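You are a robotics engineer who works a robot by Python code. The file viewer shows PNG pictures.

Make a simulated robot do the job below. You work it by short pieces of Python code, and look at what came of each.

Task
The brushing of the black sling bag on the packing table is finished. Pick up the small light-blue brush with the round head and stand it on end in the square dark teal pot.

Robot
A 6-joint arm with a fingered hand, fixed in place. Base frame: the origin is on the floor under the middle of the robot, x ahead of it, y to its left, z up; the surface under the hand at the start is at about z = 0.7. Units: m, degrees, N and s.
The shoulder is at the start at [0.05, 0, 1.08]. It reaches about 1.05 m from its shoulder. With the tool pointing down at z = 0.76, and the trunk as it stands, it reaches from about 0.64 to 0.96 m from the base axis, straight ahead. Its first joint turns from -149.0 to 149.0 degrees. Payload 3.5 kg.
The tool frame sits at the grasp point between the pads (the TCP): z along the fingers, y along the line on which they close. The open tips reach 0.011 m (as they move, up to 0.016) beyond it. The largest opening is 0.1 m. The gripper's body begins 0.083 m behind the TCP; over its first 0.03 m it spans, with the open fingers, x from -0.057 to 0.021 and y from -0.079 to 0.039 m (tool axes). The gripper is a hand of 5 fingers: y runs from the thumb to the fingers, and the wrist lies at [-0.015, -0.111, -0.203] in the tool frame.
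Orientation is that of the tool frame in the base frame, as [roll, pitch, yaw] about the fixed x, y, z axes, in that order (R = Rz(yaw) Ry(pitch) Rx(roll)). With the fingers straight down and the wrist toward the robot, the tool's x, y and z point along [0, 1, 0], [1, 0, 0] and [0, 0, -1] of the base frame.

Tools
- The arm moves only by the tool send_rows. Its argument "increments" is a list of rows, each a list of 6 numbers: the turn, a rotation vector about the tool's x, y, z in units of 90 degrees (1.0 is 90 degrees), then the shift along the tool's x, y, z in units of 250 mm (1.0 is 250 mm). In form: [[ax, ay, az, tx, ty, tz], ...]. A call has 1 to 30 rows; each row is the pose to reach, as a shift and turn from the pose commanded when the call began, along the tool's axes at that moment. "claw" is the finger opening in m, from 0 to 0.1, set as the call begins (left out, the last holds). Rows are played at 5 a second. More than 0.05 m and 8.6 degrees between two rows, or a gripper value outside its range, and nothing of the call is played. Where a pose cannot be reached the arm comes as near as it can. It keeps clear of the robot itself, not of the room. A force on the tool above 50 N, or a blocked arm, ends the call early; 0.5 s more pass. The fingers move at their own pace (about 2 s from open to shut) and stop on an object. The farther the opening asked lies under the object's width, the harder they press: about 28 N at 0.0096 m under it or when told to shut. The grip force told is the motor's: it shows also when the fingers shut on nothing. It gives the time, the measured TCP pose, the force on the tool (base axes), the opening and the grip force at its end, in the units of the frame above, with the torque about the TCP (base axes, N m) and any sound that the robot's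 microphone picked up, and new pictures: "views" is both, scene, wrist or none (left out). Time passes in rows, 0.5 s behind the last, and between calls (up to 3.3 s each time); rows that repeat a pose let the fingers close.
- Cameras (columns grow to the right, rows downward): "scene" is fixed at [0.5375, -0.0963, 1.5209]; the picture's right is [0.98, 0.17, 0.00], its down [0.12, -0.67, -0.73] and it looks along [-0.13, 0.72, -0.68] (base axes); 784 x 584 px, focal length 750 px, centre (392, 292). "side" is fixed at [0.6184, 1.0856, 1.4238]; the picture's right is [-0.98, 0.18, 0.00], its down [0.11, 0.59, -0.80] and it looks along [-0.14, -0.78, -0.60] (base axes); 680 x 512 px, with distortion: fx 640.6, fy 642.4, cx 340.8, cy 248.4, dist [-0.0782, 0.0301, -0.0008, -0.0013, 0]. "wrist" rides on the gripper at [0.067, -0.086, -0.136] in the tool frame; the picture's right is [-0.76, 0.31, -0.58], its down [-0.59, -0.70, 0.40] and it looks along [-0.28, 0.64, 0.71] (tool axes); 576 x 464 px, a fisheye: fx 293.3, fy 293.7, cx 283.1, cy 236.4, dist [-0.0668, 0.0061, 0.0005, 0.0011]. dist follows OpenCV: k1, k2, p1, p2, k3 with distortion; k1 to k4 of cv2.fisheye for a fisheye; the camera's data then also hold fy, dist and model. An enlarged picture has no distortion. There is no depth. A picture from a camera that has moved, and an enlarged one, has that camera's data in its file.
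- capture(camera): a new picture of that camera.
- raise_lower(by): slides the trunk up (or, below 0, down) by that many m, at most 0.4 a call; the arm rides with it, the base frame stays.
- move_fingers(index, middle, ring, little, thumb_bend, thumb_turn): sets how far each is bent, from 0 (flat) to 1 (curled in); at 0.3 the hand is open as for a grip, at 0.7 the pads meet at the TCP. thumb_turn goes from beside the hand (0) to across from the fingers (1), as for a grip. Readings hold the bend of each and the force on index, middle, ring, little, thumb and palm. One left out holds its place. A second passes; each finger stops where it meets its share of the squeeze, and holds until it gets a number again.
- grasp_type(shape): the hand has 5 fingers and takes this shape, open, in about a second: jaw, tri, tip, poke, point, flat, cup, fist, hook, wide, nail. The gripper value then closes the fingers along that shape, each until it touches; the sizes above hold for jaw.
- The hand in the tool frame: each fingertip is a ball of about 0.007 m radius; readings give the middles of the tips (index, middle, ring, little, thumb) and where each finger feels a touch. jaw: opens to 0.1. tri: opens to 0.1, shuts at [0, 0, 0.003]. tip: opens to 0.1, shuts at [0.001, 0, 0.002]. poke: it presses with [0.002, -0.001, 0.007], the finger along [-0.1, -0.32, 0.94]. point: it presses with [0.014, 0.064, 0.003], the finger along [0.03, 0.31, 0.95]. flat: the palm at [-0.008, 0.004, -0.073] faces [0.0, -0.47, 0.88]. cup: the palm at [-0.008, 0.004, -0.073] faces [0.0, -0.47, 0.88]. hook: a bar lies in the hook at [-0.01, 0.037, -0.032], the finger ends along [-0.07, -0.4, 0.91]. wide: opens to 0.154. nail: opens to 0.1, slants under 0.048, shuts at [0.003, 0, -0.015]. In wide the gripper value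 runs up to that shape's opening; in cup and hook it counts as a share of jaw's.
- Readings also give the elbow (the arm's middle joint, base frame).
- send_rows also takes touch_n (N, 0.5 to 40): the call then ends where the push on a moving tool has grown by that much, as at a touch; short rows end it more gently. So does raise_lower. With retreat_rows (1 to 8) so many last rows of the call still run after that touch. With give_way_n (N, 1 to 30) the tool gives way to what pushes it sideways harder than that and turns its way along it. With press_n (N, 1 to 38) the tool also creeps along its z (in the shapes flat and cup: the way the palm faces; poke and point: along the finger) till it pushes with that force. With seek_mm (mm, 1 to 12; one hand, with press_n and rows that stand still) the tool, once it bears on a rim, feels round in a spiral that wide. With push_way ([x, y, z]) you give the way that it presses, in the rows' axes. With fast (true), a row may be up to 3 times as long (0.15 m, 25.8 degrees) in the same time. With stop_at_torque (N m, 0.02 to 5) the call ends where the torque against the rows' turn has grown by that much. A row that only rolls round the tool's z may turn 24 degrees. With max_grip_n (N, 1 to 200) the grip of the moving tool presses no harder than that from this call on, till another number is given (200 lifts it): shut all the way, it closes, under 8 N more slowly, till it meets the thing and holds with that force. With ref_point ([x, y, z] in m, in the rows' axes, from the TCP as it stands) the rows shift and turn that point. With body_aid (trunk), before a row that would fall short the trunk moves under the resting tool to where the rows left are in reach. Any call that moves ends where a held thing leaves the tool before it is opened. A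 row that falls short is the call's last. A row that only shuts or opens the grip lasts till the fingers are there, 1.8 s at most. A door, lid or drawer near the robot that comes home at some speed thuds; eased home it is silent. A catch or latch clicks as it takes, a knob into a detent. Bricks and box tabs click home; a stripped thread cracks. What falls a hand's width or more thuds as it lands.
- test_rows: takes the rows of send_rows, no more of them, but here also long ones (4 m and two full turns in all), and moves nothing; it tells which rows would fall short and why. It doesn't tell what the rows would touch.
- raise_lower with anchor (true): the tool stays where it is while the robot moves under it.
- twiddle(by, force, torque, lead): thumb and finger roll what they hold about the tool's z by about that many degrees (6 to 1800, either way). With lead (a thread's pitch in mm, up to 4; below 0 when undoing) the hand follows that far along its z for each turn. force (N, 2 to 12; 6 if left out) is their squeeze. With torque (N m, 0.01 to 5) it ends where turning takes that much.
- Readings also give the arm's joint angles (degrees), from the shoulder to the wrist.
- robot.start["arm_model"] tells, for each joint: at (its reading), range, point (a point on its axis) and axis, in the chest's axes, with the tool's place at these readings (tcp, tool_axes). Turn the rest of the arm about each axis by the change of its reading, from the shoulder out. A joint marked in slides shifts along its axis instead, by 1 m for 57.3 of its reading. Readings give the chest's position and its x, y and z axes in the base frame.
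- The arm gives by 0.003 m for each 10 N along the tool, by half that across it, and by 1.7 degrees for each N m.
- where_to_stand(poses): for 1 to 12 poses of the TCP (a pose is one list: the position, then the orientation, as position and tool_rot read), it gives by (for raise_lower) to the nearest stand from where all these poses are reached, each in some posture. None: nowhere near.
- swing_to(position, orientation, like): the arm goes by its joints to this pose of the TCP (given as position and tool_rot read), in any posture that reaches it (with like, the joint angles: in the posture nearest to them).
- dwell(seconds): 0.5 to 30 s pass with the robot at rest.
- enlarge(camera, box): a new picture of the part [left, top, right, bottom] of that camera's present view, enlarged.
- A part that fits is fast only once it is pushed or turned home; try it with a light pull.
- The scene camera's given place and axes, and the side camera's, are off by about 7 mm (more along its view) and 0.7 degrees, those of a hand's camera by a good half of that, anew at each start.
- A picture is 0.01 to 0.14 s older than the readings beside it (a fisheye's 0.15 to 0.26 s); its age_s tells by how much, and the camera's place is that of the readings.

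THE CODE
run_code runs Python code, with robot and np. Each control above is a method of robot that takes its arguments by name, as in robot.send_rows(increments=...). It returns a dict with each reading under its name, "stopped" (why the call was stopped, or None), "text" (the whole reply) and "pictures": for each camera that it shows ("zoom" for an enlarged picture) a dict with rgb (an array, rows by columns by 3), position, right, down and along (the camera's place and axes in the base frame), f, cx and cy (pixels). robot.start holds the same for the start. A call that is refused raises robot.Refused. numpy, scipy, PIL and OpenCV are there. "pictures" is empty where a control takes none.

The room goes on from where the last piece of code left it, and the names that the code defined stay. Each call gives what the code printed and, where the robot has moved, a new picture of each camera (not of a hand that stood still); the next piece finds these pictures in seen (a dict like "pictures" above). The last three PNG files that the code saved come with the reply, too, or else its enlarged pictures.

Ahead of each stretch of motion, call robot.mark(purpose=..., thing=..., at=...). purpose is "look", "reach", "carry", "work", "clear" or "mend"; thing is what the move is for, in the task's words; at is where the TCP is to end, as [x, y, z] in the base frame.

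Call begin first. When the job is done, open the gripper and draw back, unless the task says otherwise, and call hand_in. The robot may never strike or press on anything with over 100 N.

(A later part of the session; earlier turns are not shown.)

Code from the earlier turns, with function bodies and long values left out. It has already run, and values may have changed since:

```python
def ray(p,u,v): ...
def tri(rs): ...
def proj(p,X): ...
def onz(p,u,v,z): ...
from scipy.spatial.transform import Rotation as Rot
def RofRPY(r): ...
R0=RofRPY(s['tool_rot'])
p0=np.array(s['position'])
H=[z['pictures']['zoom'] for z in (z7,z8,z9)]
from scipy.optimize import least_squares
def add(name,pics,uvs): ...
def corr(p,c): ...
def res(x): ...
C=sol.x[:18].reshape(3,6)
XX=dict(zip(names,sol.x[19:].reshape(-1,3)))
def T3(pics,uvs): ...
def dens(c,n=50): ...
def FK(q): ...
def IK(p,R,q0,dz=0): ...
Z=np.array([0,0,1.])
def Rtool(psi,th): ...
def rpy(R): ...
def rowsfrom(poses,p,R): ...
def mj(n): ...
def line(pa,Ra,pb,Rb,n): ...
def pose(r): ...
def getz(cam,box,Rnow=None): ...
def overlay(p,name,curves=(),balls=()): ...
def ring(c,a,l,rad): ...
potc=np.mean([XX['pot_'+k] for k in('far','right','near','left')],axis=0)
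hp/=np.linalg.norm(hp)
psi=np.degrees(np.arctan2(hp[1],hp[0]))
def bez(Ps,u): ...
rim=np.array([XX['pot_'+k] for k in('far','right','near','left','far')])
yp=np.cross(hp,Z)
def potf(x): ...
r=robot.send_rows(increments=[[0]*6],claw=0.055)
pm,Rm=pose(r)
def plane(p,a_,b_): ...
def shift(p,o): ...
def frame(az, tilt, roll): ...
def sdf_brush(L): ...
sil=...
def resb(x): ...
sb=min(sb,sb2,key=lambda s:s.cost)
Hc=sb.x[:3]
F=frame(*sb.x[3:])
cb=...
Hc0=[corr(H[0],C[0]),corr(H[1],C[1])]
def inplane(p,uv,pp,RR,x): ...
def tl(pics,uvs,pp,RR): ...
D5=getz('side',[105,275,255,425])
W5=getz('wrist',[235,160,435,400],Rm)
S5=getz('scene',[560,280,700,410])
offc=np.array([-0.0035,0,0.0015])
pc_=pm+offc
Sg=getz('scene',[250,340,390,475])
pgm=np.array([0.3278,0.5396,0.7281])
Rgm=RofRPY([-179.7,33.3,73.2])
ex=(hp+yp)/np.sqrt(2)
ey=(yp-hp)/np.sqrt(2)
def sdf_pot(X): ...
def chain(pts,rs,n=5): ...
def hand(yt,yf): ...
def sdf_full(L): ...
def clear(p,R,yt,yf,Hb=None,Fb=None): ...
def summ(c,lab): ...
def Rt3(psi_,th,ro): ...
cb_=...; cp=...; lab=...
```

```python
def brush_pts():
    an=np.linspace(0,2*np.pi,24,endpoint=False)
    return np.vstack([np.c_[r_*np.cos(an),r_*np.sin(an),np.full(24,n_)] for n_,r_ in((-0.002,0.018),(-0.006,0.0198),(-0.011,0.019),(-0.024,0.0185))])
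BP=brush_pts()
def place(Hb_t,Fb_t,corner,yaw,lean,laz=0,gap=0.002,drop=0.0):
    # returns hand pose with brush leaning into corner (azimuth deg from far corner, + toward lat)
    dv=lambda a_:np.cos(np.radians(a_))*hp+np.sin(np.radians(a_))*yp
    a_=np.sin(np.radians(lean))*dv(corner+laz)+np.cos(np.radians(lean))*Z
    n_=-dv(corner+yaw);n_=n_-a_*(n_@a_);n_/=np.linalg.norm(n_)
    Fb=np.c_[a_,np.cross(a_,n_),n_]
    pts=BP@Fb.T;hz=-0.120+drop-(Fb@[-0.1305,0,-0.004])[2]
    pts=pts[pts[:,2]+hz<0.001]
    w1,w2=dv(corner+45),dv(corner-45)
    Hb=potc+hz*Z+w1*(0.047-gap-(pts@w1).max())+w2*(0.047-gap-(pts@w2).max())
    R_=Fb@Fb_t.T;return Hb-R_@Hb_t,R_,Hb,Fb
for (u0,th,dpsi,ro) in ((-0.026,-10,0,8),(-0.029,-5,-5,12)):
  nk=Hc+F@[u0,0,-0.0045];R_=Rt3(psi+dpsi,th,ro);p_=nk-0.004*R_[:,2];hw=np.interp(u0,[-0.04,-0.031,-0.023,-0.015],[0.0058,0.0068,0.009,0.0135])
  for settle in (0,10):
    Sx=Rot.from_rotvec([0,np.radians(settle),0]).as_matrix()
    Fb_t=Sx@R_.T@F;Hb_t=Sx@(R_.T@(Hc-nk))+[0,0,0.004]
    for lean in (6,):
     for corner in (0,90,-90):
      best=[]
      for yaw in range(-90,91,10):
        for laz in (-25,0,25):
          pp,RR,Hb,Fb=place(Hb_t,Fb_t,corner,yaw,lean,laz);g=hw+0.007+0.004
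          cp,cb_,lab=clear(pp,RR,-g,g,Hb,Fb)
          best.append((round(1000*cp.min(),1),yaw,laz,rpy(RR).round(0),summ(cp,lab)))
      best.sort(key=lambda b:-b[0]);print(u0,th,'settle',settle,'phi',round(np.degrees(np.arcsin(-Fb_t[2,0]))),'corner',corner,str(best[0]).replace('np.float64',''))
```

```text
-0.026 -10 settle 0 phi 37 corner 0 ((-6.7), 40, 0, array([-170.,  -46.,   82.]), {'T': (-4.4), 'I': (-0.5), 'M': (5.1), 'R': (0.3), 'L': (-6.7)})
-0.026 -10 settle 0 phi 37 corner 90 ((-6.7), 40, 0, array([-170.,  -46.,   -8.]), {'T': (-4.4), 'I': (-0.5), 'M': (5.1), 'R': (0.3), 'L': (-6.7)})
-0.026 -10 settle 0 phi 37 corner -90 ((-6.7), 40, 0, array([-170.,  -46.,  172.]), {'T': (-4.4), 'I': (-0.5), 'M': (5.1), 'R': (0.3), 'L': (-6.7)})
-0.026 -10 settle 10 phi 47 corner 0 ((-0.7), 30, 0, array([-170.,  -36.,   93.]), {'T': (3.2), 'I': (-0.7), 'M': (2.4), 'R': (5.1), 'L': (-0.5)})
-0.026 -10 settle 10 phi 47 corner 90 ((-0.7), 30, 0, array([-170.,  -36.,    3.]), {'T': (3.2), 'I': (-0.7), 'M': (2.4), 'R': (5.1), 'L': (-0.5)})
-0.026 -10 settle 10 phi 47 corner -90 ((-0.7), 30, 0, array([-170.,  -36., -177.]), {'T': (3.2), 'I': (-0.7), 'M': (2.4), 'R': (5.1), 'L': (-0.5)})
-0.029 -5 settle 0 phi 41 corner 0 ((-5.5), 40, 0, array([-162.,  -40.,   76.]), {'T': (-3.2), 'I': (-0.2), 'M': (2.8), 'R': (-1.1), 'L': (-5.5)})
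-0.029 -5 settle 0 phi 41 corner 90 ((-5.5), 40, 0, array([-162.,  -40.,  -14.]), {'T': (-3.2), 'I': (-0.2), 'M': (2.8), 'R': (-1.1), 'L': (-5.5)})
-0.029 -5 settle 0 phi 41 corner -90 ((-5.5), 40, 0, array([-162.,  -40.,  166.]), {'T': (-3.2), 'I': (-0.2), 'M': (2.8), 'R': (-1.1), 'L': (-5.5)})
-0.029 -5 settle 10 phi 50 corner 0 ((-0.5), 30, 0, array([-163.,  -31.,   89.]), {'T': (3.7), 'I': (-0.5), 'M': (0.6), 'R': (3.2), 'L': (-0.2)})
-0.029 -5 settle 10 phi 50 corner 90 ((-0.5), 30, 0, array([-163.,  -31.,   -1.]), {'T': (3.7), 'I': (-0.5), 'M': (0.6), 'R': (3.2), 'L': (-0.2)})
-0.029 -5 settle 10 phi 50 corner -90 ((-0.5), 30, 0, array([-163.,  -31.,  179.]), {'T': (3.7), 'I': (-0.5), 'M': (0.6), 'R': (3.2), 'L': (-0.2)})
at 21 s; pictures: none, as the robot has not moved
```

```python
from scipy.optimize import brentq
def xyz(X): d=np.atleast_2d(X)-potc;return np.c_[d@ex,d@ey,d[:,2]]
Tp=Hc+F@[-0.1305,0,-0.004];print('tip',xyz(Tp),'head',xyz(Hc))
an=np.linspace(0,2*np.pi,48,endpoint=False)
BF=np.vstack([np.c_[r_*np.cos(an),r_*np.sin(an),np.full(48,-0.024)] for r_ in (0.0185,0.016,0.013,0.010,0.007)])
print('bristle max x',xyz(Hc+BF@F.T)[:,0].max(),'min y',xyz(Hc+BP@F.T)[:,1].min())
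def bpose(yh,lx):
    def mk(ax_):
        ay=(yh-xyz(Tp)[0,1])/0.1305;a_=ax_*ex+ay*ey+np.sqrt(1-ax_**2-ay**2)*Z
        n0=-ex+a_*(ex@a_);n0/=np.linalg.norm(n0);l0=np.cross(a_,n0)
        c=np.arcsin(lx/abs(n0@ex));l_=np.cos(c)*l0-np.sin(c)*n0;n_=np.cross(l_,a_)
        Fb=np.c_[a_,l_,n_];return Tp-Fb@[-0.1305,0,-0.004],Fb
    def g(ax_):
        Hb,Fb=mk(ax_);q=xyz(Hb+BF@Fb.T);q=q[q[:,2]<0.0];return q[:,0].max()-0.0468
    return mk(brentq(g,0.3,0.6))
def thumb_at(Hb,Fb,u_,n_=-0.006):
    l_=brentq(lambda l:sdf_full(np.array([[u_,l,n_]]))[0]-0.007,-0.04,-0.003);return Hb+Fb@[u_,l_,n_]
for yh,lx,u_ in ((-0.027,0.37,-0.028),(-0.018,0.25,-0.024),(-0.010,0.2,-0.015),(-0.003,0.15,-0.006),(0.003,0.1,0.0)):
    Hb,Fb=bpose(yh,lx);tb=thumb_at(Hb,Fb,u_)
    print(yh,'head',xyz(Hb),'thumb',xyz(tb))
    for w in (0.036,0.044,0.052):
        best=[]
        for dpsi in range(-50,11,5):
          for th in (-30,-25,-20,-15,-10):
            for ro in range(-16,17,4):
                R_=Rt3(psi+dpsi,th,ro);yt=-(w/2+0.008);p_=tb-R_@[0,yt,0.003]
                cp,cb_,lab=clear(p_,R_,yt,w/2+0.006,Hb,Fb)
                best.append((round(1000*min(cp.min(),cb_[15*1+5:].min()+0.001,cb_[3:20].min()+0.003),1),dpsi,th,ro))
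        best.sort(key=lambda b:-b[0]);print('   ',w,str(best[:4]).replace('np.float64',''))
```

```text
tip [[-0.0375  0.0383 -0.114 ]] head [[ 0.0164 -0.0265 -0.0143]]
bristle max x 0.04661083578314253 min y -0.04778444349101089
-0.027 head [[ 0.0165 -0.0265 -0.0144]] thumb [[ 0.0038 -0.0257 -0.0439]]
    0.036 [((-1.8), -5, -20, -8), ((-2.0), 0, -25, -16), ((-2.5), -5, -25, -12), ((-2.7), 0, -25, -12)]
    0.044 [((-3.5), -5, -25, -16), ((-4.0), -10, -10, -8), ((-4.6), -5, -20, -16), ((-4.6), -5, -20, -12)]
    0.052 [((-2.4), 10, -10, 0), ((-3.3), 10, -10, -4), ((-4.3), 10, -10, 4), ((-5.3), 10, -10, -8)]
-0.018 head [[ 0.0167 -0.0178 -0.0093]] thumb [[ 0.0074 -0.0218 -0.0368]]
    0.036 [((-0.9), -5, -25, -16), ((-1.6), -10, -20, -12), ((-1.9), -5, -20, -16), ((-2.3), -10, -15, -8)]
    0.044 [((-2.6), -10, -20, -16), ((-3.5), -15, -10, -12), ((-3.7), -10, -15, -16), ((-3.8), -15, -20, -16)]
    0.052 [((0.3), 10, -10, -4), ((-0.7), 10, -10, -8), ((-1.5), 10, -10, 0), ((-1.9), 10, -15, -8)]
-0.01 head [[ 0.0168 -0.0099 -0.0055]] thumb [[ 0.011  -0.0251 -0.0276]]
    0.036 [((-1.0), -15, -25, -8), ((-1.2), -20, -15, -4), ((-1.6), -20, -10, -4), ((-1.6), -15, -30, -12)]
    0.044 [((-1.2), 10, -15, 8), ((-1.6), 10, -15, 4), ((-1.8), -15, -30, -16), ((-1.8), 10, -10, 8)]
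    0.052 [((3.5), 10, -15, -4), ((3.5), 10, -10, -4), ((3.5), 10, -10, 0), ((2.5), 10, -10, -8)]
-0.003 head [[ 0.0178 -0.003  -0.0032]] thumb [[ 0.0165 -0.0259 -0.0183]]
    0.036 [((-0.5), -35, -15, 0), ((-0.6), -50, -10, 4), ((-0.7), -35, -10, 0), ((-0.8), -30, -30, -4)]
    0.044 [((3.2), 10, -20, 0), ((3.2), 10, -10, 4), ((3.0), 10, -15, 0), ((2.8), 10, -10, 0)]
    0.052 [((7.4), 10, -15, -8), ((7.2), 10, -10, -4), ((7.1), 10, -20, -8), ((7.1), 10, -15, -4)]
0.003 head [[ 0.0185  0.0029 -0.0015]] thumb [[ 0.0211 -0.0227 -0.0111]]
    0.036 [((2.0), 10, -25, 4), ((2.0), 10, -20, 8), ((1.6), 10, -20, 4), ((1.6), 10, -15, 8)]
    0.044 [((7.6), 10, -10, 4), ((7.5), 10, -20, 0), ((7.3), 10, -15, 0), ((7.2), 10, -10, 0)]
    0.052 [((9.8), 10, -10, -12), ((9.5), 10, -15, -12), ((9.2), 10, -20, -12), ((9.2), 10, -10, -8)]
at 21 s; pictures: none, as the robot has not moved
```

```python
from scipy.optimize import minimize
def evalp(Hb,Fb,tb,w,o):
    R_=Rt3(psi+o[0],o[1],o[2]);yt=-(w/2+0.008);p_=tb-R_@[0,yt,0.003]
    cp,cb_,lab=clear(p_,R_,yt,w/2+0.006,Hb,Fb)
    ins=np.abs(xyz(p_+np.array([[0.0087,w/2+0.006,0.004],[-0.008,w/2+0.006,0.004]])@R_.T)[:,:2]).max()
    return min(cp.min(),cb_[20:].min()+0.001,cb_[2:20].min()+0.003,0.047-ins),p_,R_,cp,cb_,lab
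for yh,lx,u_,n_,ws in ((-0.027,0.37,-0.028,-0.001,(0.024,0.03,0.036)),(-0.018,0.25,-0.024,-0.003,(0.03,0.036)),(-0.012,0.2,-0.015,-0.005,(0.036,0.042)),(-0.008,0.15,-0.008,-0.005,(0.042,0.048)),(-0.003,0.1,-0.002,-0.006,(0.044,0.05)),(0.002,0.1,0.0,-0.006,(0.044,0.05))):
    Hb,Fb=bpose(yh,lx);tb=thumb_at(Hb,Fb,u_,n_)
    print(yh,'head',xyz(Hb),'thumb',xyz(tb))
    for w in ws:
        g=[(evalp(Hb,Fb,tb,w,o)[0],o) for o in [(a_,b_,c_) for a_ in range(-60,1,10) for b_ in (-35,-25,-15,-5) for c_ in (-20,-10,0,10)]]
        o=max(g)[1];o=minimize(lambda o:-evalp(Hb,Fb,tb,w,o)[0],o,method='Nelder-Mead',options=dict(initial_simplex=np.array(o)+np.vstack([np.zeros(3),5*np.eye(3)]),xatol=0.3,fatol=1e-5)).x
        e=evalp(Hb,Fb,tb,w,o);print('   ',w,o.round(0),round(1000*e[0],1),str((summ(e[3],e[5]),summ(e[4],e[5]))).replace('np.float64',''))
```

```text
-0.027 head [[ 0.0165 -0.0265 -0.0144]] thumb [[-0.0003 -0.025  -0.041 ]]
    0.024 [  2. -14.   0.] 2.6 ({'T': (2.6), 'I': (4.6), 'M': (5.2), 'R': (5.4), 'L': (2.6)}, {'T': (0.0), 'I': (1.6), 'M': (10.8), 'R': (28.2), 'L': (42.5)})
    0.03 [ -2. -14.  -0.] 2.4 ({'T': (2.5), 'I': (2.4), 'M': (2.5), 'R': (4.1), 'L': (2.6)}, {'T': (0.0), 'I': (7.3), 'M': (16.3), 'R': (29.8), 'L': (43.6)})
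    0.036 [ -2. -16.  -7.] 0.4 ({'T': (0.4), 'I': (0.4), 'M': (0.4), 'R': (5.6), 'L': (4.4)}, {'T': (0.0), 'I': (11.3), 'M': (22.0), 'R': (32.8), 'L': (45.8)})
-0.018 head [[ 0.0167 -0.0178 -0.0093]] thumb [[ 0.0048 -0.0218 -0.0353]]
    0.03 [ -3. -22. -11.] 1.7 ({'T': (1.7), 'I': (1.8), 'M': (1.9), 'R': (5.4), 'L': (4.2)}, {'T': (0.0), 'I': (0.7), 'M': (13.2), 'R': (28.0), 'L': (42.1)})
    0.036 [ -2. -27. -18.] 1.2 ({'T': (1.2), 'I': (1.2), 'M': (1.2), 'R': (4.4), 'L': (1.3)}, {'T': (0.0), 'I': (5.8), 'M': (16.6), 'R': (31.5), 'L': (43.5)})
-0.012 head [[ 0.0168 -0.0119 -0.0064]] thumb [[ 0.0101 -0.0267 -0.0283]]
    0.036 [ -9. -34. -13.] -0.2 ({'T': (-0.2), 'I': (-0.2), 'M': (-0.1), 'R': (4.9), 'L': (2.0)}, {'T': (-0.0), 'I': (-0.8), 'M': (8.3), 'R': (25.3), 'L': (36.8)})
    0.042 [-71.  -7.   6.] -0.5 ({'T': (-0.5), 'I': (6.1), 'M': (-0.4), 'R': (-0.5), 'L': (0.6)}, {'T': (-3.5), 'I': (12.5), 'M': (14.1), 'R': (36.8), 'L': (48.3)})
-0.008 head [[ 0.0171 -0.0081 -0.0048]] thumb [[ 0.0141 -0.029  -0.022 ]]
    0.042 [-15. -40. -12.] -1.3 ({'T': (-1.3), 'I': (-1.3), 'M': (-1.3), 'R': (5.6), 'L': (-0.7)}, {'T': (-0.0), 'I': (2.1), 'M': (7.8), 'R': (23.9), 'L': (35.0)})
    0.048 [-76.  -1.   8.] 1.0 ({'T': (1.0), 'I': (5.7), 'M': (1.1), 'R': (3.7), 'L': (9.3)}, {'T': (-1.9), 'I': (12.8), 'M': (17.6), 'R': (36.0), 'L': (47.5)})
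-0.003 head [[ 0.0179 -0.0032 -0.0033]] thumb [[ 0.0197 -0.0276 -0.0159]]
    0.044 [-79.  -4.  11.] 3.8 ({'T': (3.8), 'I': (7.9), 'M': (4.1), 'R': (7.1), 'L': (11.4)}, {'T': (-0.2), 'I': (7.1), 'M': (12.2), 'R': (36.1), 'L': (47.9)})
    0.05 [-78.  -1.   7.] 3.6 ({'T': (3.6), 'I': (5.2), 'M': (3.6), 'R': (11.5), 'L': (17.0)}, {'T': (-0.2), 'I': (14.2), 'M': (18.3), 'R': (35.3), 'L': (47.1)})
0.002 head [[ 0.0185  0.0019 -0.0018]] thumb [[ 0.0211 -0.0237 -0.0116]]
    0.044 [-74.  -3.   3.] 6.2 ({'T': (6.2), 'I': (6.4), 'M': (7.0), 'R': (20.2), 'L': (23.7)}, {'T': (-0.0), 'I': (11.4), 'M': (15.9), 'R': (35.9), 'L': (47.8)})
    0.05 [-15. -36. -22.] 2.3 ({'T': (2.3), 'I': (5.7), 'M': (2.3), 'R': (13.9), 'L': (12.8)}, {'T': (-0.0), 'I': (12.7), 'M': (11.1), 'R': (26.1), 'L': (38.2)})
at 21 s; pictures: none, as the robot has not moved
```

```python
qnow=r['joint angles']
stations=((-0.027,0.37,-0.028,-0.002),(-0.018,0.3,-0.026,-0.004),(-0.010,0.25,-0.019,-0.006),(-0.004,0.2,-0.009,-0.006),(0.002,0.15,-0.001,-0.007))
ST=[]
for yh,lx,u_,n_ in stations:
    Hb,Fb=bpose(yh,lx);tb=thumb_at(Hb,Fb,u_,n_);ST.append((Hb,Fb,tb));print(xyz(Hb),xyz(tb))
def ev(Hb,Fb,tb,w,R_):
    yt=-(w/2+0.008);p_=tb-R_@[0,yt,0.003];cp,cb_,lab=clear(p_,R_,yt,w/2+0.006,Hb,Fb);return p_,cp,cb_,lab
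out=[]
for dpsi in (-45,-35,-25,-15):
  for th in (-25,-18,-10):
    for ro in (-32,-27,-22,-17):
        R_=Rt3(psi+dpsi,th,ro);E=[ev(*s_,0.1,R_) for s_ in ST]
        out.append((dpsi,th,ro,[round(1000*e[1].min(),1) for e in E],[round(1000*e[2][2:].min(),1) for e in E],round(max(IK(e[0],R_,qnow)[3] for e in (E[0],E[-1])),1)))
out.sort(key=lambda o:-min(o[3]))
for o in out[:25]: print(str(o).replace('np.float64',''))
```

```text
[[ 0.0165 -0.0265 -0.0144]] [[ 0.0005 -0.0252 -0.0416]]
[[ 0.0166 -0.0176 -0.0092]] [[ 0.004  -0.0204 -0.0367]]
[[ 0.0167 -0.0097 -0.0054]] [[ 0.0088 -0.0206 -0.0293]]
[[ 0.0174 -0.0038 -0.0033]] [[ 0.0136 -0.025  -0.0203]]
[[ 0.0184  0.0021 -0.0017]] [[ 0.0201 -0.0235 -0.0122]]
(-15, -18, -27, [(6.4), (10.4), (11.9), (8.2), (10.3)], [(1.6), (-0.2), (-2.1), (-0.0), (1.1)], (15.5))
(-15, -10, -22, [(5.7), (12.1), (12.4), (8.5), (10.8)], [(0.2), (-1.7), (-3.5), (-1.0), (0.6)], (16.7))
(-25, -10, -22, [(5.4), (10.8), (11.2), (7.5), (9.9)], [(-0.1), (-1.8), (-3.6), (-0.8), (0.9)], (17.6))
(-45, -10, -17, [(5.0), (8.6), (11.7), (7.6), (10.1)], [(-1.2), (-2.9), (-4.6), (-1.5), (0.6)], (19.7))
(-35, -10, -22, [(4.1), (9.6), (10.2), (6.7), (9.1)], [(-0.5), (-2.1), (-3.9), (-0.8), (1.2)], (18.7))
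(-35, -10, -17, [(3.8), (7.8), (12.3), (8.3), (10.7)], [(-0.9), (-2.7), (-4.4), (-1.5), (0.4)], (18.7))
(-25, -18, -27, [(3.7), (9.2), (9.7), (6.5), (8.9)], [(1.4), (-0.3), (-2.2), (0.2), (1.6)], (16.5))
(-15, -10, -27, [(3.5), (9.2), (9.8), (6.9), (9.3)], [(0.8), (-0.9), (-2.8), (-0.2), (1.3)], (16.4))
(-45, -10, -22, [(3.1), (8.7), (9.4), (6.0), (8.5)], [(-1.0), (-2.5), (-4.2), (-0.8), (1.4)], (19.9))
(-15, -18, -32, [(3.0), (8.2), (9.1), (6.1), (8.8)], [(2.2), (0.5), (-1.5), (0.7), (1.8)], (15.4))
(-25, -18, -22, [(2.9), (7.3), (12.3), (8.3), (10.5)], [(0.9), (-0.9), (-2.8), (-0.5), (0.9)], (16.5))
(-25, -10, -17, [(2.9), (7.8), (13.1), (9.0), (11.5)], [(-0.6), (-2.5), (-4.3), (-1.6), (0.2)], (17.8))
(-15, -10, -17, [(2.9), (7.8), (14.0), (9.9), (12.3)], [(-0.4), (-2.4), (-4.2), (-1.8), (-0.2)], (17.0))
(-45, -18, -22, [(2.7), (6.8), (9.1), (6.0), (8.3)], [(0.3), (-1.3), (-3.1), (-0.1), (1.6)], (18.7))
(-15, -18, -22, [(2.3), (6.2), (13.6), (9.7), (11.8)], [(1.1), (-0.8), (-2.8), (-0.8), (0.4)], (15.7))
(-25, -10, -27, [(1.8), (7.5), (8.4), (5.6), (8.3)], [(0.4), (-1.2), (-3.0), (-0.1), (1.7)], (17.5))
(-35, -18, -27, [(1.3), (6.8), (7.7), (4.9), (7.7)], [(1.0), (-0.5), (-2.4), (0.4), (2.0)], (17.6))
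(-35, -18, -22, [(1.3), (6.2), (10.8), (7.1), (9.3)], [(0.7), (-1.0), (-2.9), (-0.3), (1.3)], (17.5))
(-35, -10, -27, [(0.3), (6.2), (7.1), (4.6), (7.4)], [(-0.1), (-1.6), (-3.3), (-0.0), (1.9)], (18.8))
(-15, -10, -32, [(0.2), (5.7), (7.0), (4.7), (7.9)], [(1.4), (-0.2), (-2.1), (0.5), (2.0)], (16.3))
(-25, -18, -32, [(0.1), (5.4), (6.7), (4.2), (7.3)], [(1.9), (0.3), (-1.7), (0.9), (2.3)], (16.5))
(-45, -18, -27, [(-0.8), (4.8), (6.0), (3.6), (6.7)], [(0.5), (-0.9), (-2.7), (0.5), (2.3)], (19.0))
(-45, -10, -27, [(-0.8), (5.2), (6.2), (3.9), (6.8)], [(-0.7), (-2.2), (-3.7), (-0.1), (2.1)], (20.1))
(-15, -25, -27, [(-0.8), (2.2), (9.5), (9.2), (11.1)], [(2.3), (0.5), (-1.5), (0.2), (1.0)], (14.8))
(-45, -18, -17, [(-1.0), (2.8), (9.8), (7.6), (9.9)], [(0.1), (-1.7), (-3.5), (-0.8), (0.9)], (18.4))
at 21 s; pictures: none, as the robot has not moved
```

```python
def W(x,y,z): return potc+x*ex+y*ey+z*Z
Re=Rt3(psi-18,-15,-25)
TT=np.array([0,-0.0584,0.003])
for q_ in np.linspace([-0.016,-0.033,0.02],[-0.003,-0.029,-0.039],7):
    p_,cp,cb_,lab=ev(Hc,F,W(*q_),0.1,Re);print(q_,round(1000*cp.min(),1),lab[cp.argmin()],round(1000*cb_.min(),1))
pe=W(-0.016,-0.033,0.02)-Re@TT-offc;print(pe,rpy(Re),IK(pe,Re,qnow).round(1))
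p1=pm+0.022*Z-0.006*hp
poses2=line(p1,Rm,pe,Re,9)
for p_,R_ in poses2:
    cp,cb_,lab=clear(p_+offc,R_,-0.0584,0.056,Hc,F);cp2,_,_=clear(p_+offc,R_,-0.036,0.034);print(p_,round(1000*cp.min(),1),round(1000*cp2.min(),1),round(1000*cb_.min(),1))
print(robot.test_rows(increments=rowsfrom([(p1,Rm)]+poses2+[(W(-0.003,-0.029,-0.039)-Re@TT-offc,Re),(W(0.02,-0.0235,-0.012)-Re@TT-offc,Re)],pm,Rm))['text'])
```

```text
[-0.016 -0.033  0.02 ] 17.6 T 38.0
[-0.0138 -0.0323  0.0102] 11.1 T 30.7
[-0.0117 -0.0317  0.0003] 7.5 T 23.5
[-0.0095 -0.031  -0.0095] 4.2 T 16.3
[-0.0073 -0.0303 -0.0193] 2.7 T 9.3
[-0.0052 -0.0297 -0.0292] 2.7 T 4.2
[-0.003 -0.029 -0.039] 2.6 T 3.7
[0.7311 0.5359 0.8732] [155.     -15.      76.2222] [-47.4  83.9  -0.   14.  -61.1 -54.8  94.6]
[0.7207 0.5595 0.8596] 17.3 22.1 53.8
[0.7216 0.5574 0.8608] 20.7 25.3 52.7
[0.723  0.5541 0.8627] 22.2 28.0 50.6
[0.7248 0.5502 0.865 ] 20.4 29.2 47.8
[0.7266 0.5459 0.8674] 18.5 30.9 44.7
[0.7284 0.542  0.8697] 17.3 33.1 41.8
[0.7298 0.5387 0.8715] 17.1 35.0 39.6
[0.7308 0.5366 0.8727] 17.4 35.8 38.4
[0.7311 0.5359 0.8732] 17.6 36.1 38.0
every row is in reach
fingertips at the last pose, as now bent (base frame): [[0.795, 0.554, 0.855], [0.791, 0.538, 0.85], [0.722, 0.534, 0.867], [0.717, 0.523, 0.872], [0.732, 0.568, 0.825]]
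at 21 s; pictures: scene, wrist, side
```

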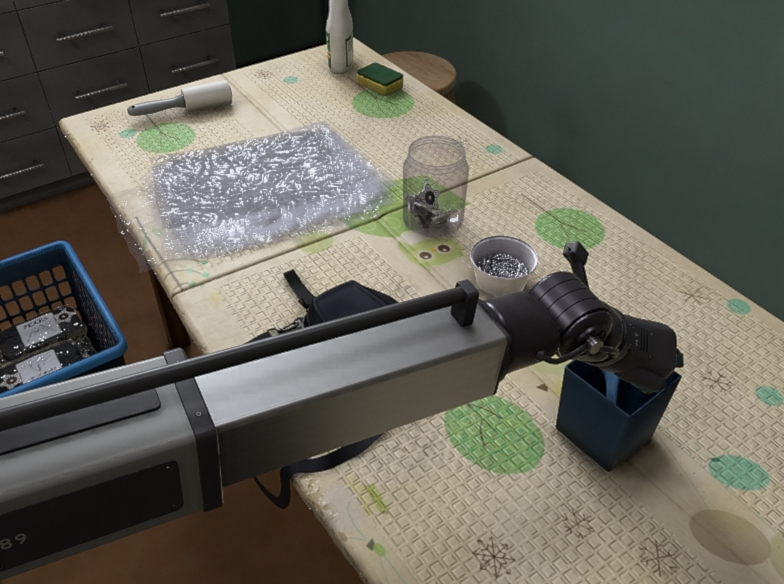

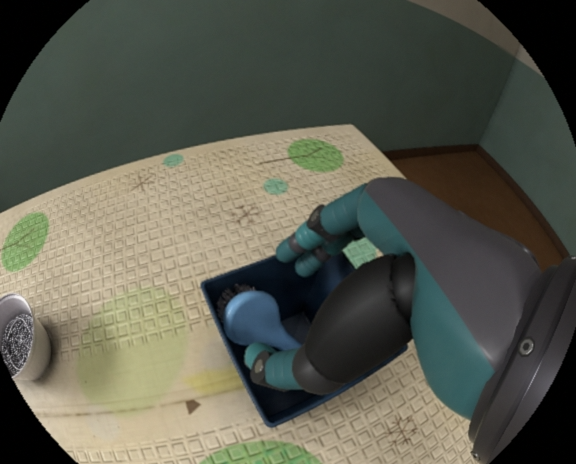

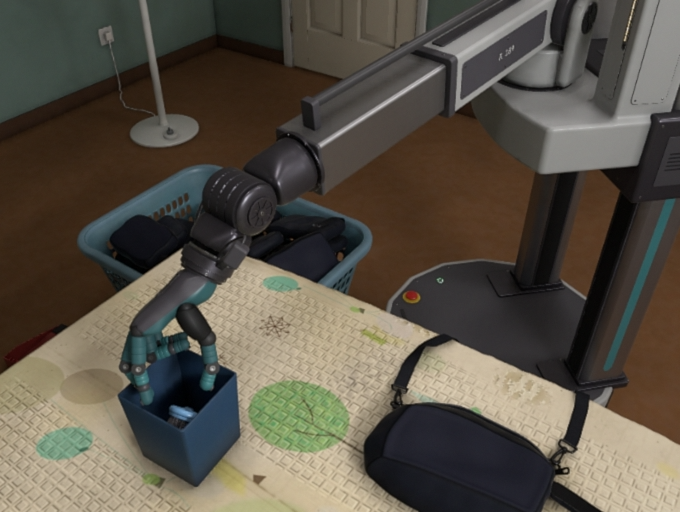

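```python
pe=W(-0.014,-0.028,0.014)-Re@TT-offc
robot.mark(purpose='mend',thing='small light-blue brush, slid to a slant in the pot',at=[float(v) for v in W(0.02,0.0,-0.005)])
r=robot.send_rows(increments=rowsfrom([(pm+(p1-pm)*u,Rm) for u in (0.3,0.7,1.0)],pm,Rm))
print(r['stopped'],r['position'],r['force'])
r=robot.send_rows(increments=rowsfrom(line(p1,Rm,pe,Re,10),p1,Rm),claw=0.1);print(r['text'],pe)
pm,Rm=pose(r);tips=pm+np.array(r['fingertips'])@Rm.T
S6=getz('scene',[550,300,700,430]);D6=getz('side',[105,320,255,450]);W6=shift(getz('wrist',[170,250,350,430],Rm),np.array([-0.003,0,0.001]))
overlay(S6,'s.png',cb+[rim],tips[[0,1,4]]+offc);overlay(D6,'d.png',cb+[rim],tips[[0,1,4]]+offc);overlay(W6,'w.png',cb+[rim])
```

```text
None [0.7207, 0.5594, 0.8612] [0.5, -0.5, 0.4]
clock: 24.0
position: [0.7352, 0.532, 0.8688]
tool_rot: [155.4, -14.9, 75.9]
force: [-0.2, 0.1, -0.1]
ft_torque: [-0.03, -0.01, 0.03]
gripper_width: 0.0996
grip_force: 0.1
shape: tri
bend: [0.3, 0.3, 0.94, 0.96, 0.26, 0.98]
finger forces: [0.0, 0.0, 0.0, 0.1, 0.0, 0.1]
fingertips: [[0.0093, 0.0548, -0.0003], [-0.0084, 0.0568, 0.0041], [-0.0235, -0.0171, -0.0409], [-0.0332, -0.0162, -0.0496], [0.0006, -0.0579, 0.0029]]
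joint angles: [-46.8, 83.6, 0.0, 14.2, -60.6, -54.3, 94.3]
elbow: [0.4752, 0.4549, 1.0097]
joints allow a turn about the tool's z of: [50.0, -50.0]
trunk travel left (down, up): [-0.575, 0.135]
chest position: [-0.0003, 0.0029, 1.0798]
chest axes: [[1.0, 0.0, 0.0007], [0.0, 1.0, -0.0019], [-0.0007, 0.0019, 1.0]] [0.7362 0.5341 0.8672]
at 24 s; pictures: scene, wrist, side, s.png, d.png, w.png
```

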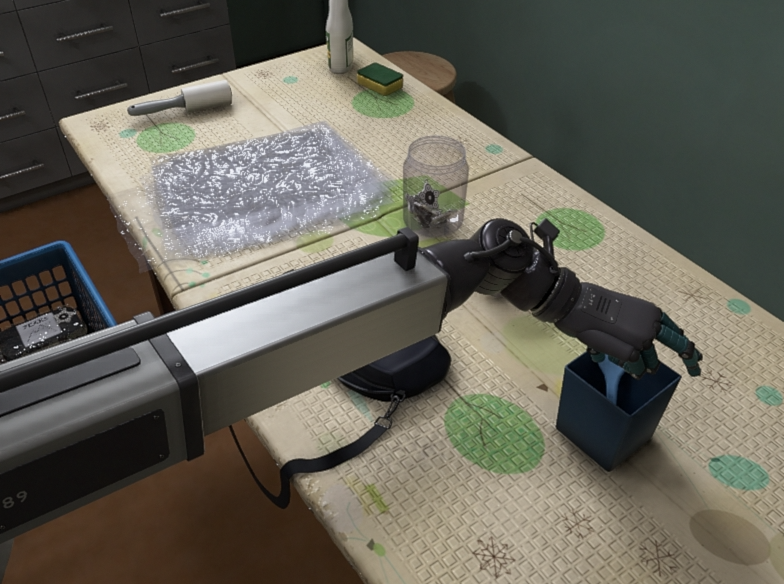

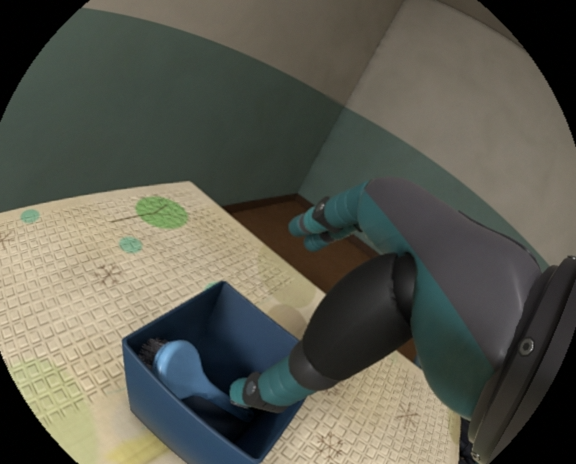

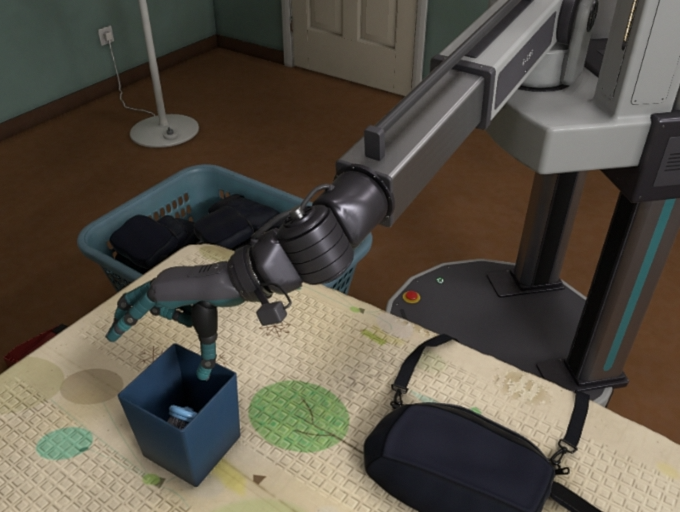

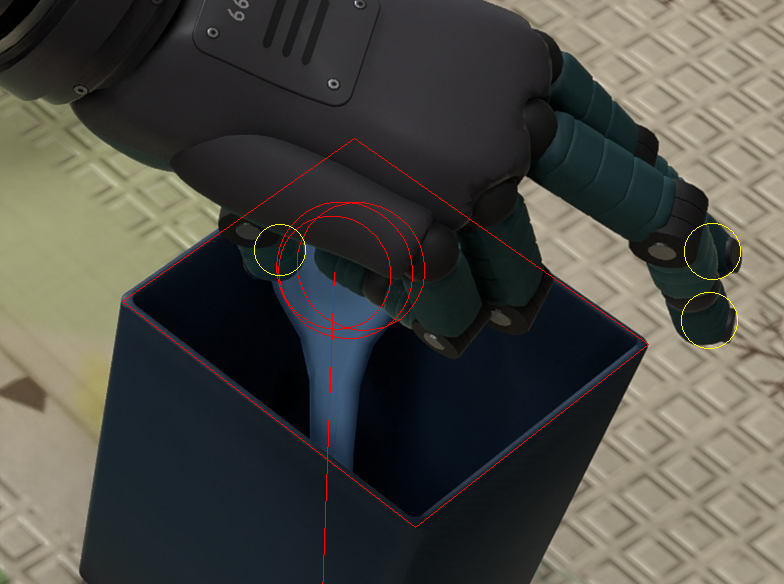

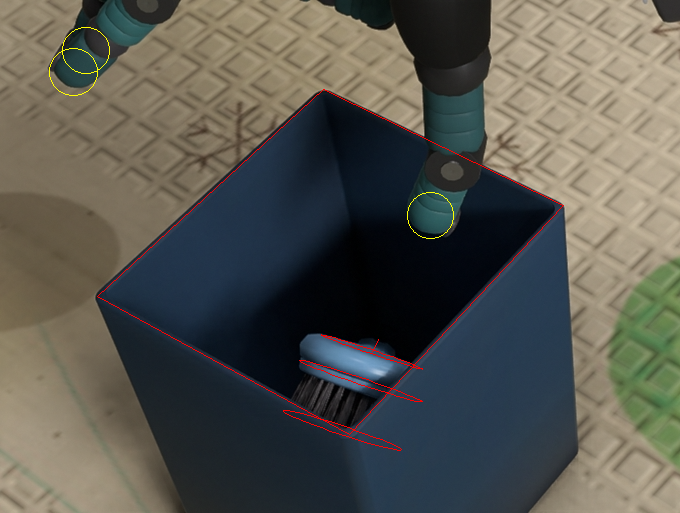

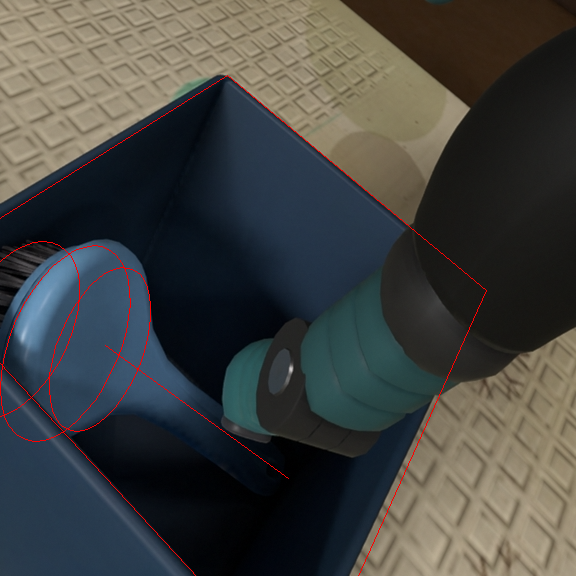

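```python
sil2=sil+[(W6,[(100,239),(130,255),(147,285),(152,320),(168,360),(220,402),(60,248),(20,290),(80,432),(120,415),(160,422),(200,452),(255,492)]),(S6,[(310,400),(311,438),(356,400),(353,470),(273,290),(285,318),(380,335)])]
def mkrays(sil_):
    out=[]
    for p,l in sil_:
        for uv in l:
            o,d=ray(p,*uv);t0=(np.array([0.71,0.56,0.80])-o)@d;out.append(o+np.outer(np.arange(t0-0.06,t0+0.14,0.0007),d))
    return out
rays=mkrays(sil2)
sb=least_squares(resb,sb.x,x_scale=[1e-3]*3+[1]*3,loss='soft_l1')
print(sb.x,sb.cost,resb(sb.x).round(1));Hc=sb.x[:3];F=frame(*sb.x[3:]);Tp=Hc+F@[-0.1305,0,-0.004];print(xyz(Hc),xyz(Tp),xyz(potc+F.T))
print('bristle max x',xyz(Hc+BF@F.T)[:,0].max(),'min y',xyz(Hc+BP@F.T)[:,1].min())
x,e=T3([D6,W6],[(434,211),(258,385)]);print('thumb',x-tips[4],e)
x,e=T3([D6,S6],[(434,211),(269,256)]);print('thumb',x-tips[4],e)
x,e=T3([D6,S6],[(76,68),(705,321)]);print('mid',x-tips[1],e)
def bcur(Hb,Fb): return [ring(Hb+Fb[:,2]*n_,Fb[:,0],Fb[:,1],r_) for n_,r_ in((0,0.016),(-0.009,0.0195),(-0.024,0.0185))]+[np.array([Hb,Hb-0.13*Fb[:,0]])-0.004*Fb[:,2]]
W7=shift(getz('wrist',[115,270,285,440],Rm),np.array([-0.003,0,0.001]));overlay(W7,'w.png',bcur(Hc,F)+[rim])
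```

```text
[  0.7052   0.576    0.8145  -3.5089  41.5972 -31.9288] 11.234033177222901 [-1.2 -0.5 -0.1 -0.  -0.8 -1.1 -0.4 -0.8 -1.4 -0.4  0.3  0.1 -0.   0.1  0.3  0.   1.1  0.8  0.2 -0.1 -2.2  0.1 -0.1 -0.1 -0.3 -0.3  0.5  0.3  0.4 -0.   0.3
  0.4 -0.4  0.   0.9 -0.6 -0.7 -1.2 -0.4  1.   1.4  1.2 -1.5 -1.1 -0.6  0.6  1.   0.3  0.  -0.3  0.4  0.3  1.1 -0. ]
[[ 0.0169 -0.0268 -0.0137]] [[-0.0373  0.0376 -0.1136]] [[ 0.4398 -0.4973  0.7478]
 [ 0.3737  0.8585  0.3511]
 [-0.8166  0.125   0.5634]]
bristle max x 0.047142670610455795 min y -0.0481879226184839
thumb [-0.0054  0.0018  0.0046] [0.5, 0.5]
thumb [-0.0054 -0.0021  0.0008] [0.8, 0.8]
mid [-0.0017  0.0036 -0.0023] [1.5, 1.5]
at 24 s; pictures: w.png
```

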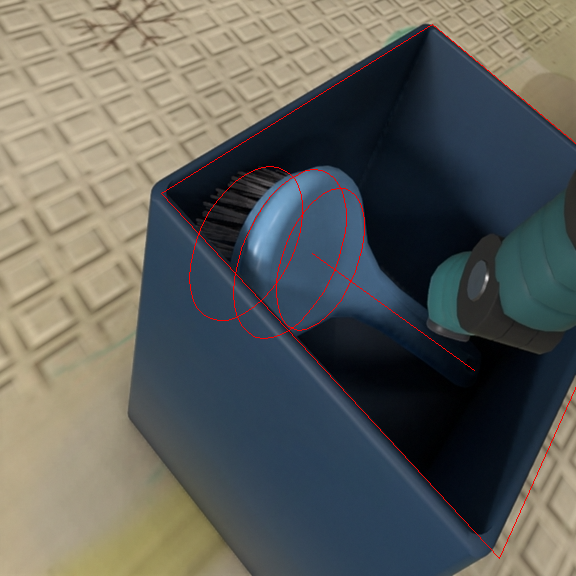

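```python
offc=np.array([-0.0045,0,0.002]);TT=np.array(r['fingertips'][4])
t0=xyz(pm+offc+Rm@TT)[0];print(t0)
way=[t0+(np.array([-0.003,-0.029,-0.037])-t0)*u for u in (0.08,0.25,0.45,0.65,0.82,0.94)]+[(-0.001,-0.028,-0.039),(0.002,-0.0245,-0.0395),(0.0045,-0.021,-0.037),(0.007,-0.020,-0.0335),(0.0095,-0.0205,-0.0295)]
poses=[(W(*q_)-Rm@TT-offc,Rm) for q_ in way]
print([round(1000*clear(p_+offc,R_,-0.058,0.056)[0].min(),1) for p_,R_ in poses])
r=robot.send_rows(increments=rowsfrom(poses,pm,Rm),touch_n=2.0);print(r['text'])
def look(extra=()):
    global pm,Rm,tips,S6,D6,W6
    pm,Rm=pose(r);tips=pm+np.array(r['fingertips'])@Rm.T
    S6=getz('scene',[550,300,700,430]);D6=getz('side',[115,335,245,450]);W6=shift(getz('wrist',[170,260,340,430],Rm),np.array([-0.0045,0,0.002]))
    overlay(S6,'s.png',list(extra)+[rim],tips[[0,1,4]]+offc);overlay(D6,'d.png',list(extra)+[rim],tips[[0,1,4]]+offc);overlay(W6,'w.png',list(extra)+[rim])
    print('thumb',xyz(tips[4]+offc))
look(bcur(*bpose(-0.008,0.25)))
```

```text
[-0.0162 -0.0282  0.0169]
[np.float64(15.9), np.float64(11.8), np.float64(7.4), np.float64(4.6), np.float64(3.9), np.float64(3.2), np.float64(3.9), np.float64(7.3), np.float64(11.1), np.float64(12.2), np.float64(12.1)]
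clock: 27.6
position: [0.7592, 0.548, 0.8215]
tool_rot: [155.5, -15.0, 76.1]
force: [-0.5, -1.2, 0.1]
ft_torque: [0.01, -0.03, 0.0]
gripper_width: 0.0995
grip_force: 0.0
shape: tri
bend: [0.3, 0.3, 0.94, 0.96, 0.26, 0.98]
finger forces: [0.0, 0.0, 0.0, 0.0, 0.5, 0.0]
fingertips: [[0.0093, 0.0548, -0.0003], [-0.0084, 0.0568, 0.0041], [-0.0235, -0.0171, -0.0409], [-0.0332, -0.0162, -0.0496], [0.0006, -0.0579, 0.0029]]
touch: [-, -, -, -, [0.0049, -0.0534, 0.0]]
joint angles: [-46.3, 80.4, 0.0, 16.1, -62.5, -52.3, 97.5]
elbow: [0.4988, 0.4703, 0.9704]
joints allow a turn about the tool's z of: [30.0, -50.0]
trunk travel left (down, up): [-0.575, 0.135]
chest position: [-0.0002, 0.0029, 1.0798]
chest axes: [[1.0, 0.0, 0.0006], [0.0, 1.0, -0.0019], [-0.0006, 0.0019, 1.0]]
thumb [[ 0.0114 -0.0204 -0.0303]]
at 28 s; pictures: scene, wrist, side, s.png, d.png, w.png
```

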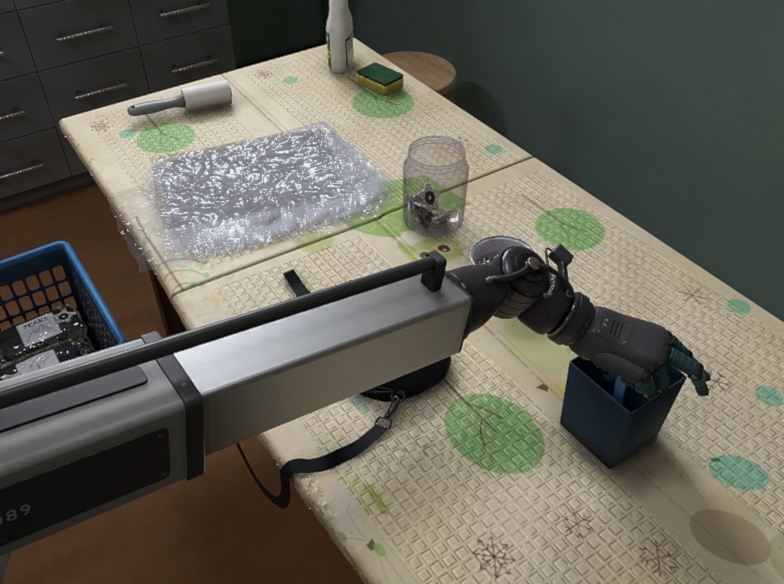

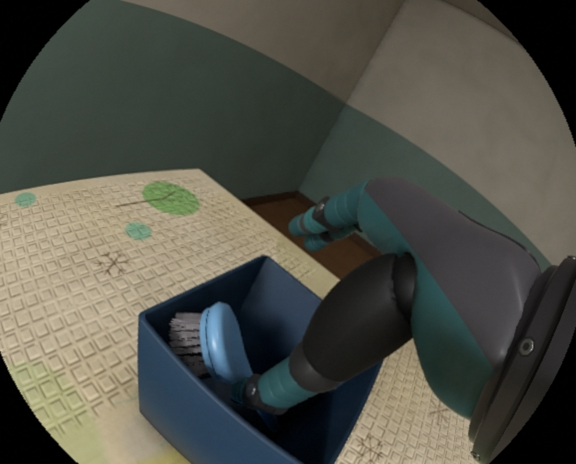

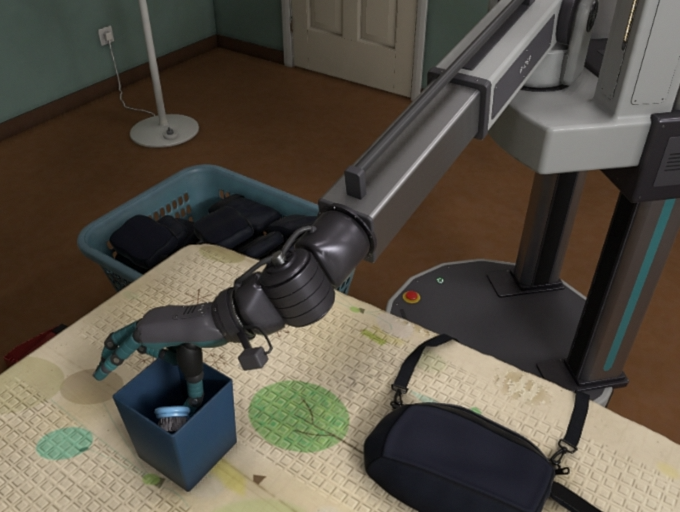

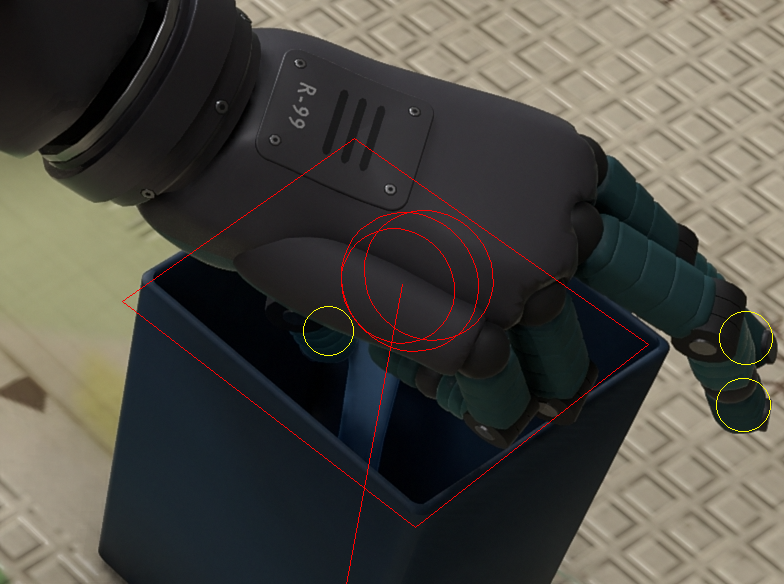

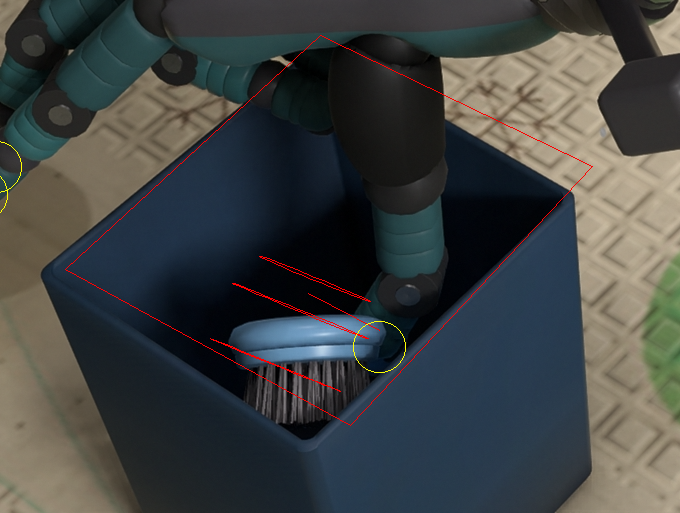

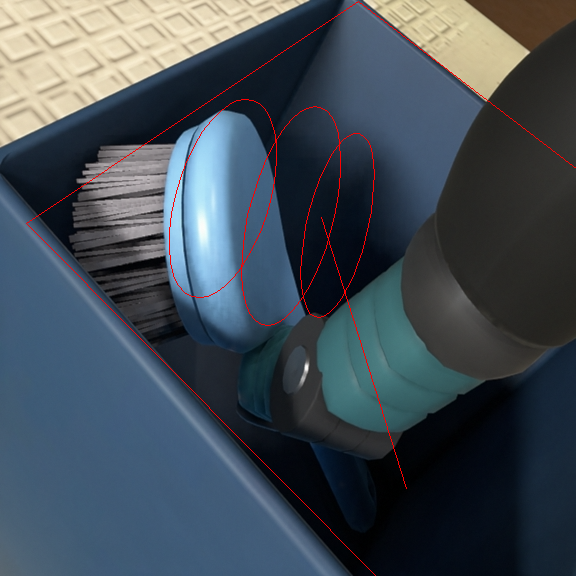

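```python
S7=getz('scene',[540,320,700,480]);D7=getz('side',[105,335,255,490]);W7=shift(getz('wrist',[125,245,385,464],Rm),np.array([-0.0045,0,0.002]))
bot=np.array([XX['pot_'+k] for k in('bfar','bright','bnear','bleft','bfar')])
overlay(S7,'s.png',[rim,bot]);overlay(D7,'d.png',[rim,bot]);overlay(W7,'w.png',[rim,bot])
```

```text
at 28 s; pictures: s.png, d.png, w.png
```

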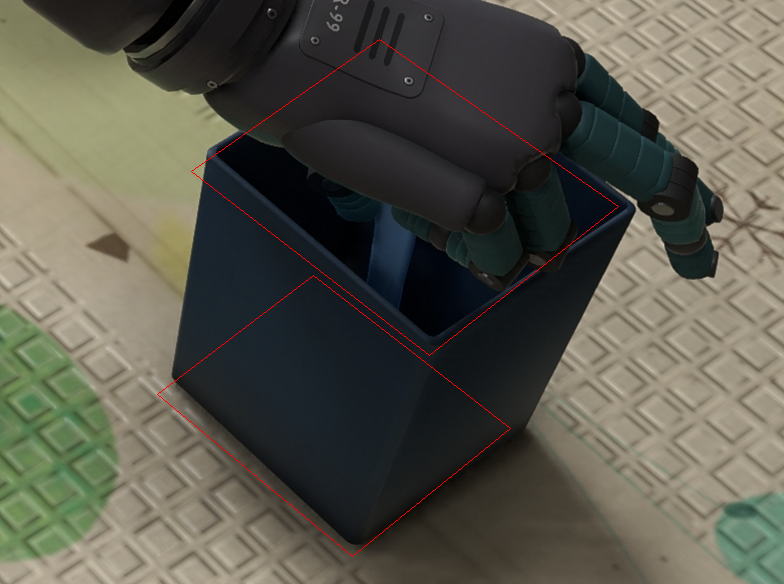

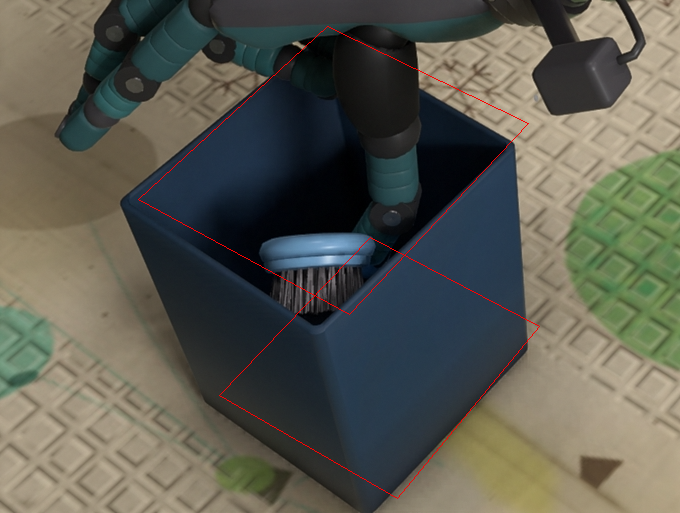

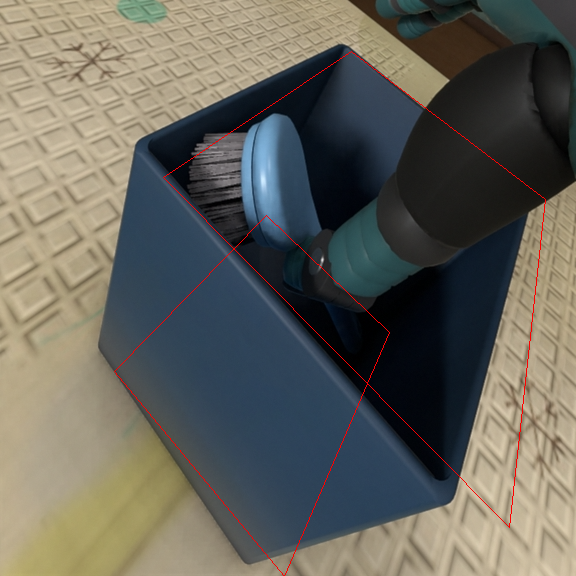

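```python
pot0={k:XX['pot_'+k].copy() for k in('far','right','near','left','bfar','bright','bnear','bleft')};potc0=potc.copy();hp0=hp.copy();psi0=psi
def fitpot(ob):
    def f(x):
        Rr=Rot.from_rotvec(x[3:6]).as_matrix();out=[]
        for p,k,uv in ob:
            X=potc0+x[:3]+Rr@(pot0[k]-potc0);o,d=ray(p,*uv);out+=list(np.cross(X-o,d)*1000)
        return np.array(out)
    s_=least_squares(f,np.zeros(6),x_scale=[1e-3]*3+[1e-2]*3);print('shift',s_.x[:3],'rot deg',np.degrees(s_.x[3:]),'rms',np.sqrt(np.mean(s_.fun**2)).round(2));return s_.x
xp=fitpot([(S7,'left',(206,153)),(S7,'near',(434,344)),(S7,'right',(635,207)),(S7,'bleft',(172,378)),(S7,'bnear',(357,546)),(S7,'bright',(527,428)),
(D7,'right',(121,202)),(D7,'far',(317,330)),(D7,'left',(515,145)),(D7,'bright',(204,399)),(D7,'bleft',(528,351))])
def setpot(xp):
    global potc,hp,yp,ex,ey,psi,rim,bot
    Rr=Rot.from_rotvec([0,0,xp[5]]).as_matrix();potc=potc0+[xp[0],xp[1],0];hp=Rr@hp0;yp=np.cross(hp,Z);ex=(hp+yp)/np.sqrt(2);ey=(yp-hp)/np.sqrt(2);psi=psi0+np.degrees(xp[5])
    rim=np.array([potc+Rr@(pot0[k]-potc0) for k in('far','right','near','left','far')]);bot=np.array([potc+Rr@(pot0[k]-potc0) for k in('bfar','bright','bnear','bleft','bfar')])
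setpot(xp)
sil=[(W6,[(225,110),(250,118),(270,160),(283,230),(300,300),(190,125),(170,160),(164,215),(170,280),(190,330),(240,352),(376,510),(365,532),(340,510),(315,450)]),
(D6,[(230,335),(245,322),(290,316),(340,314),(375,320),(385,335),(231,355),(245,364),(300,363),(360,359)]),
(S6,[(347,370),(340,440),(398,385),(379,470)])]
rays=mkrays(sil)
sb=least_squares(resb,[0.72,0.588,0.816,0,39,5],x_scale=[1e-3]*3+[1]*3,loss='soft_l1')
print(sb.x,sb.cost,resb(sb.x).round(1));Hc=sb.x[:3];F=frame(*sb.x[3:]);Tp=Hc+F@[-0.1305,0,-0.004];print(xyz(Hc),xyz(Tp),xyz(potc+F.T))
print('bristle max x',xyz(Hc+BF@F.T)[:,0].max(),'min y',xyz(Hc+BP@F.T)[:,1].min())
print('thumb',xyz(tips[4]+offc),'in brush',(tips[4]+offc-Hc)@F,'touch',(pm+offc+Rm@[0.0049,-0.0534,0.0]-Hc)@F)
overlay(W6,'w.png',bcur(Hc,F)+[rim]);overlay(D6,'d.png',bcur(Hc,F)+[rim]);overlay(W7,'w2.png',[rim,bot])
```

```text
shift [ 0.0055  0.0049 -0.    ] rot deg [ 0.1785 -0.1183 -3.7763] rms 0.33
[ 0.7206  0.5771  0.8222  4.3045 34.2303 -3.7914] 16.571645474955346 [-0.4 -1.4 -1.5 -1.4 -1.1  0.1  0.9  0.8  0.7  0.3  0.9  0.9  1.2  0.1 -0.1  1.3  1.1  1.3  1.7  1.  -0.6  0.5 -1.7 -2.9 -4.   0.4 -0.7  1.5  1.8]
[[ 0.0192 -0.0182 -0.006 ]] [[-0.0337  0.0277 -0.1161]] [[ 0.4265 -0.3668  0.8268]
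 [ 0.6092  0.7922  0.0372]
 [-0.6686  0.4878  0.5613]]
bristle max x 0.0490348562268658 min y -0.04601243660042526
thumb [[ 0.0027 -0.0216 -0.0303]] in brush [-0.0259 -0.0137 -0.0042] touch [-0.02   -0.0103 -0.0034]
at 28 s; pictures: w.png, d.png, w2.png
```

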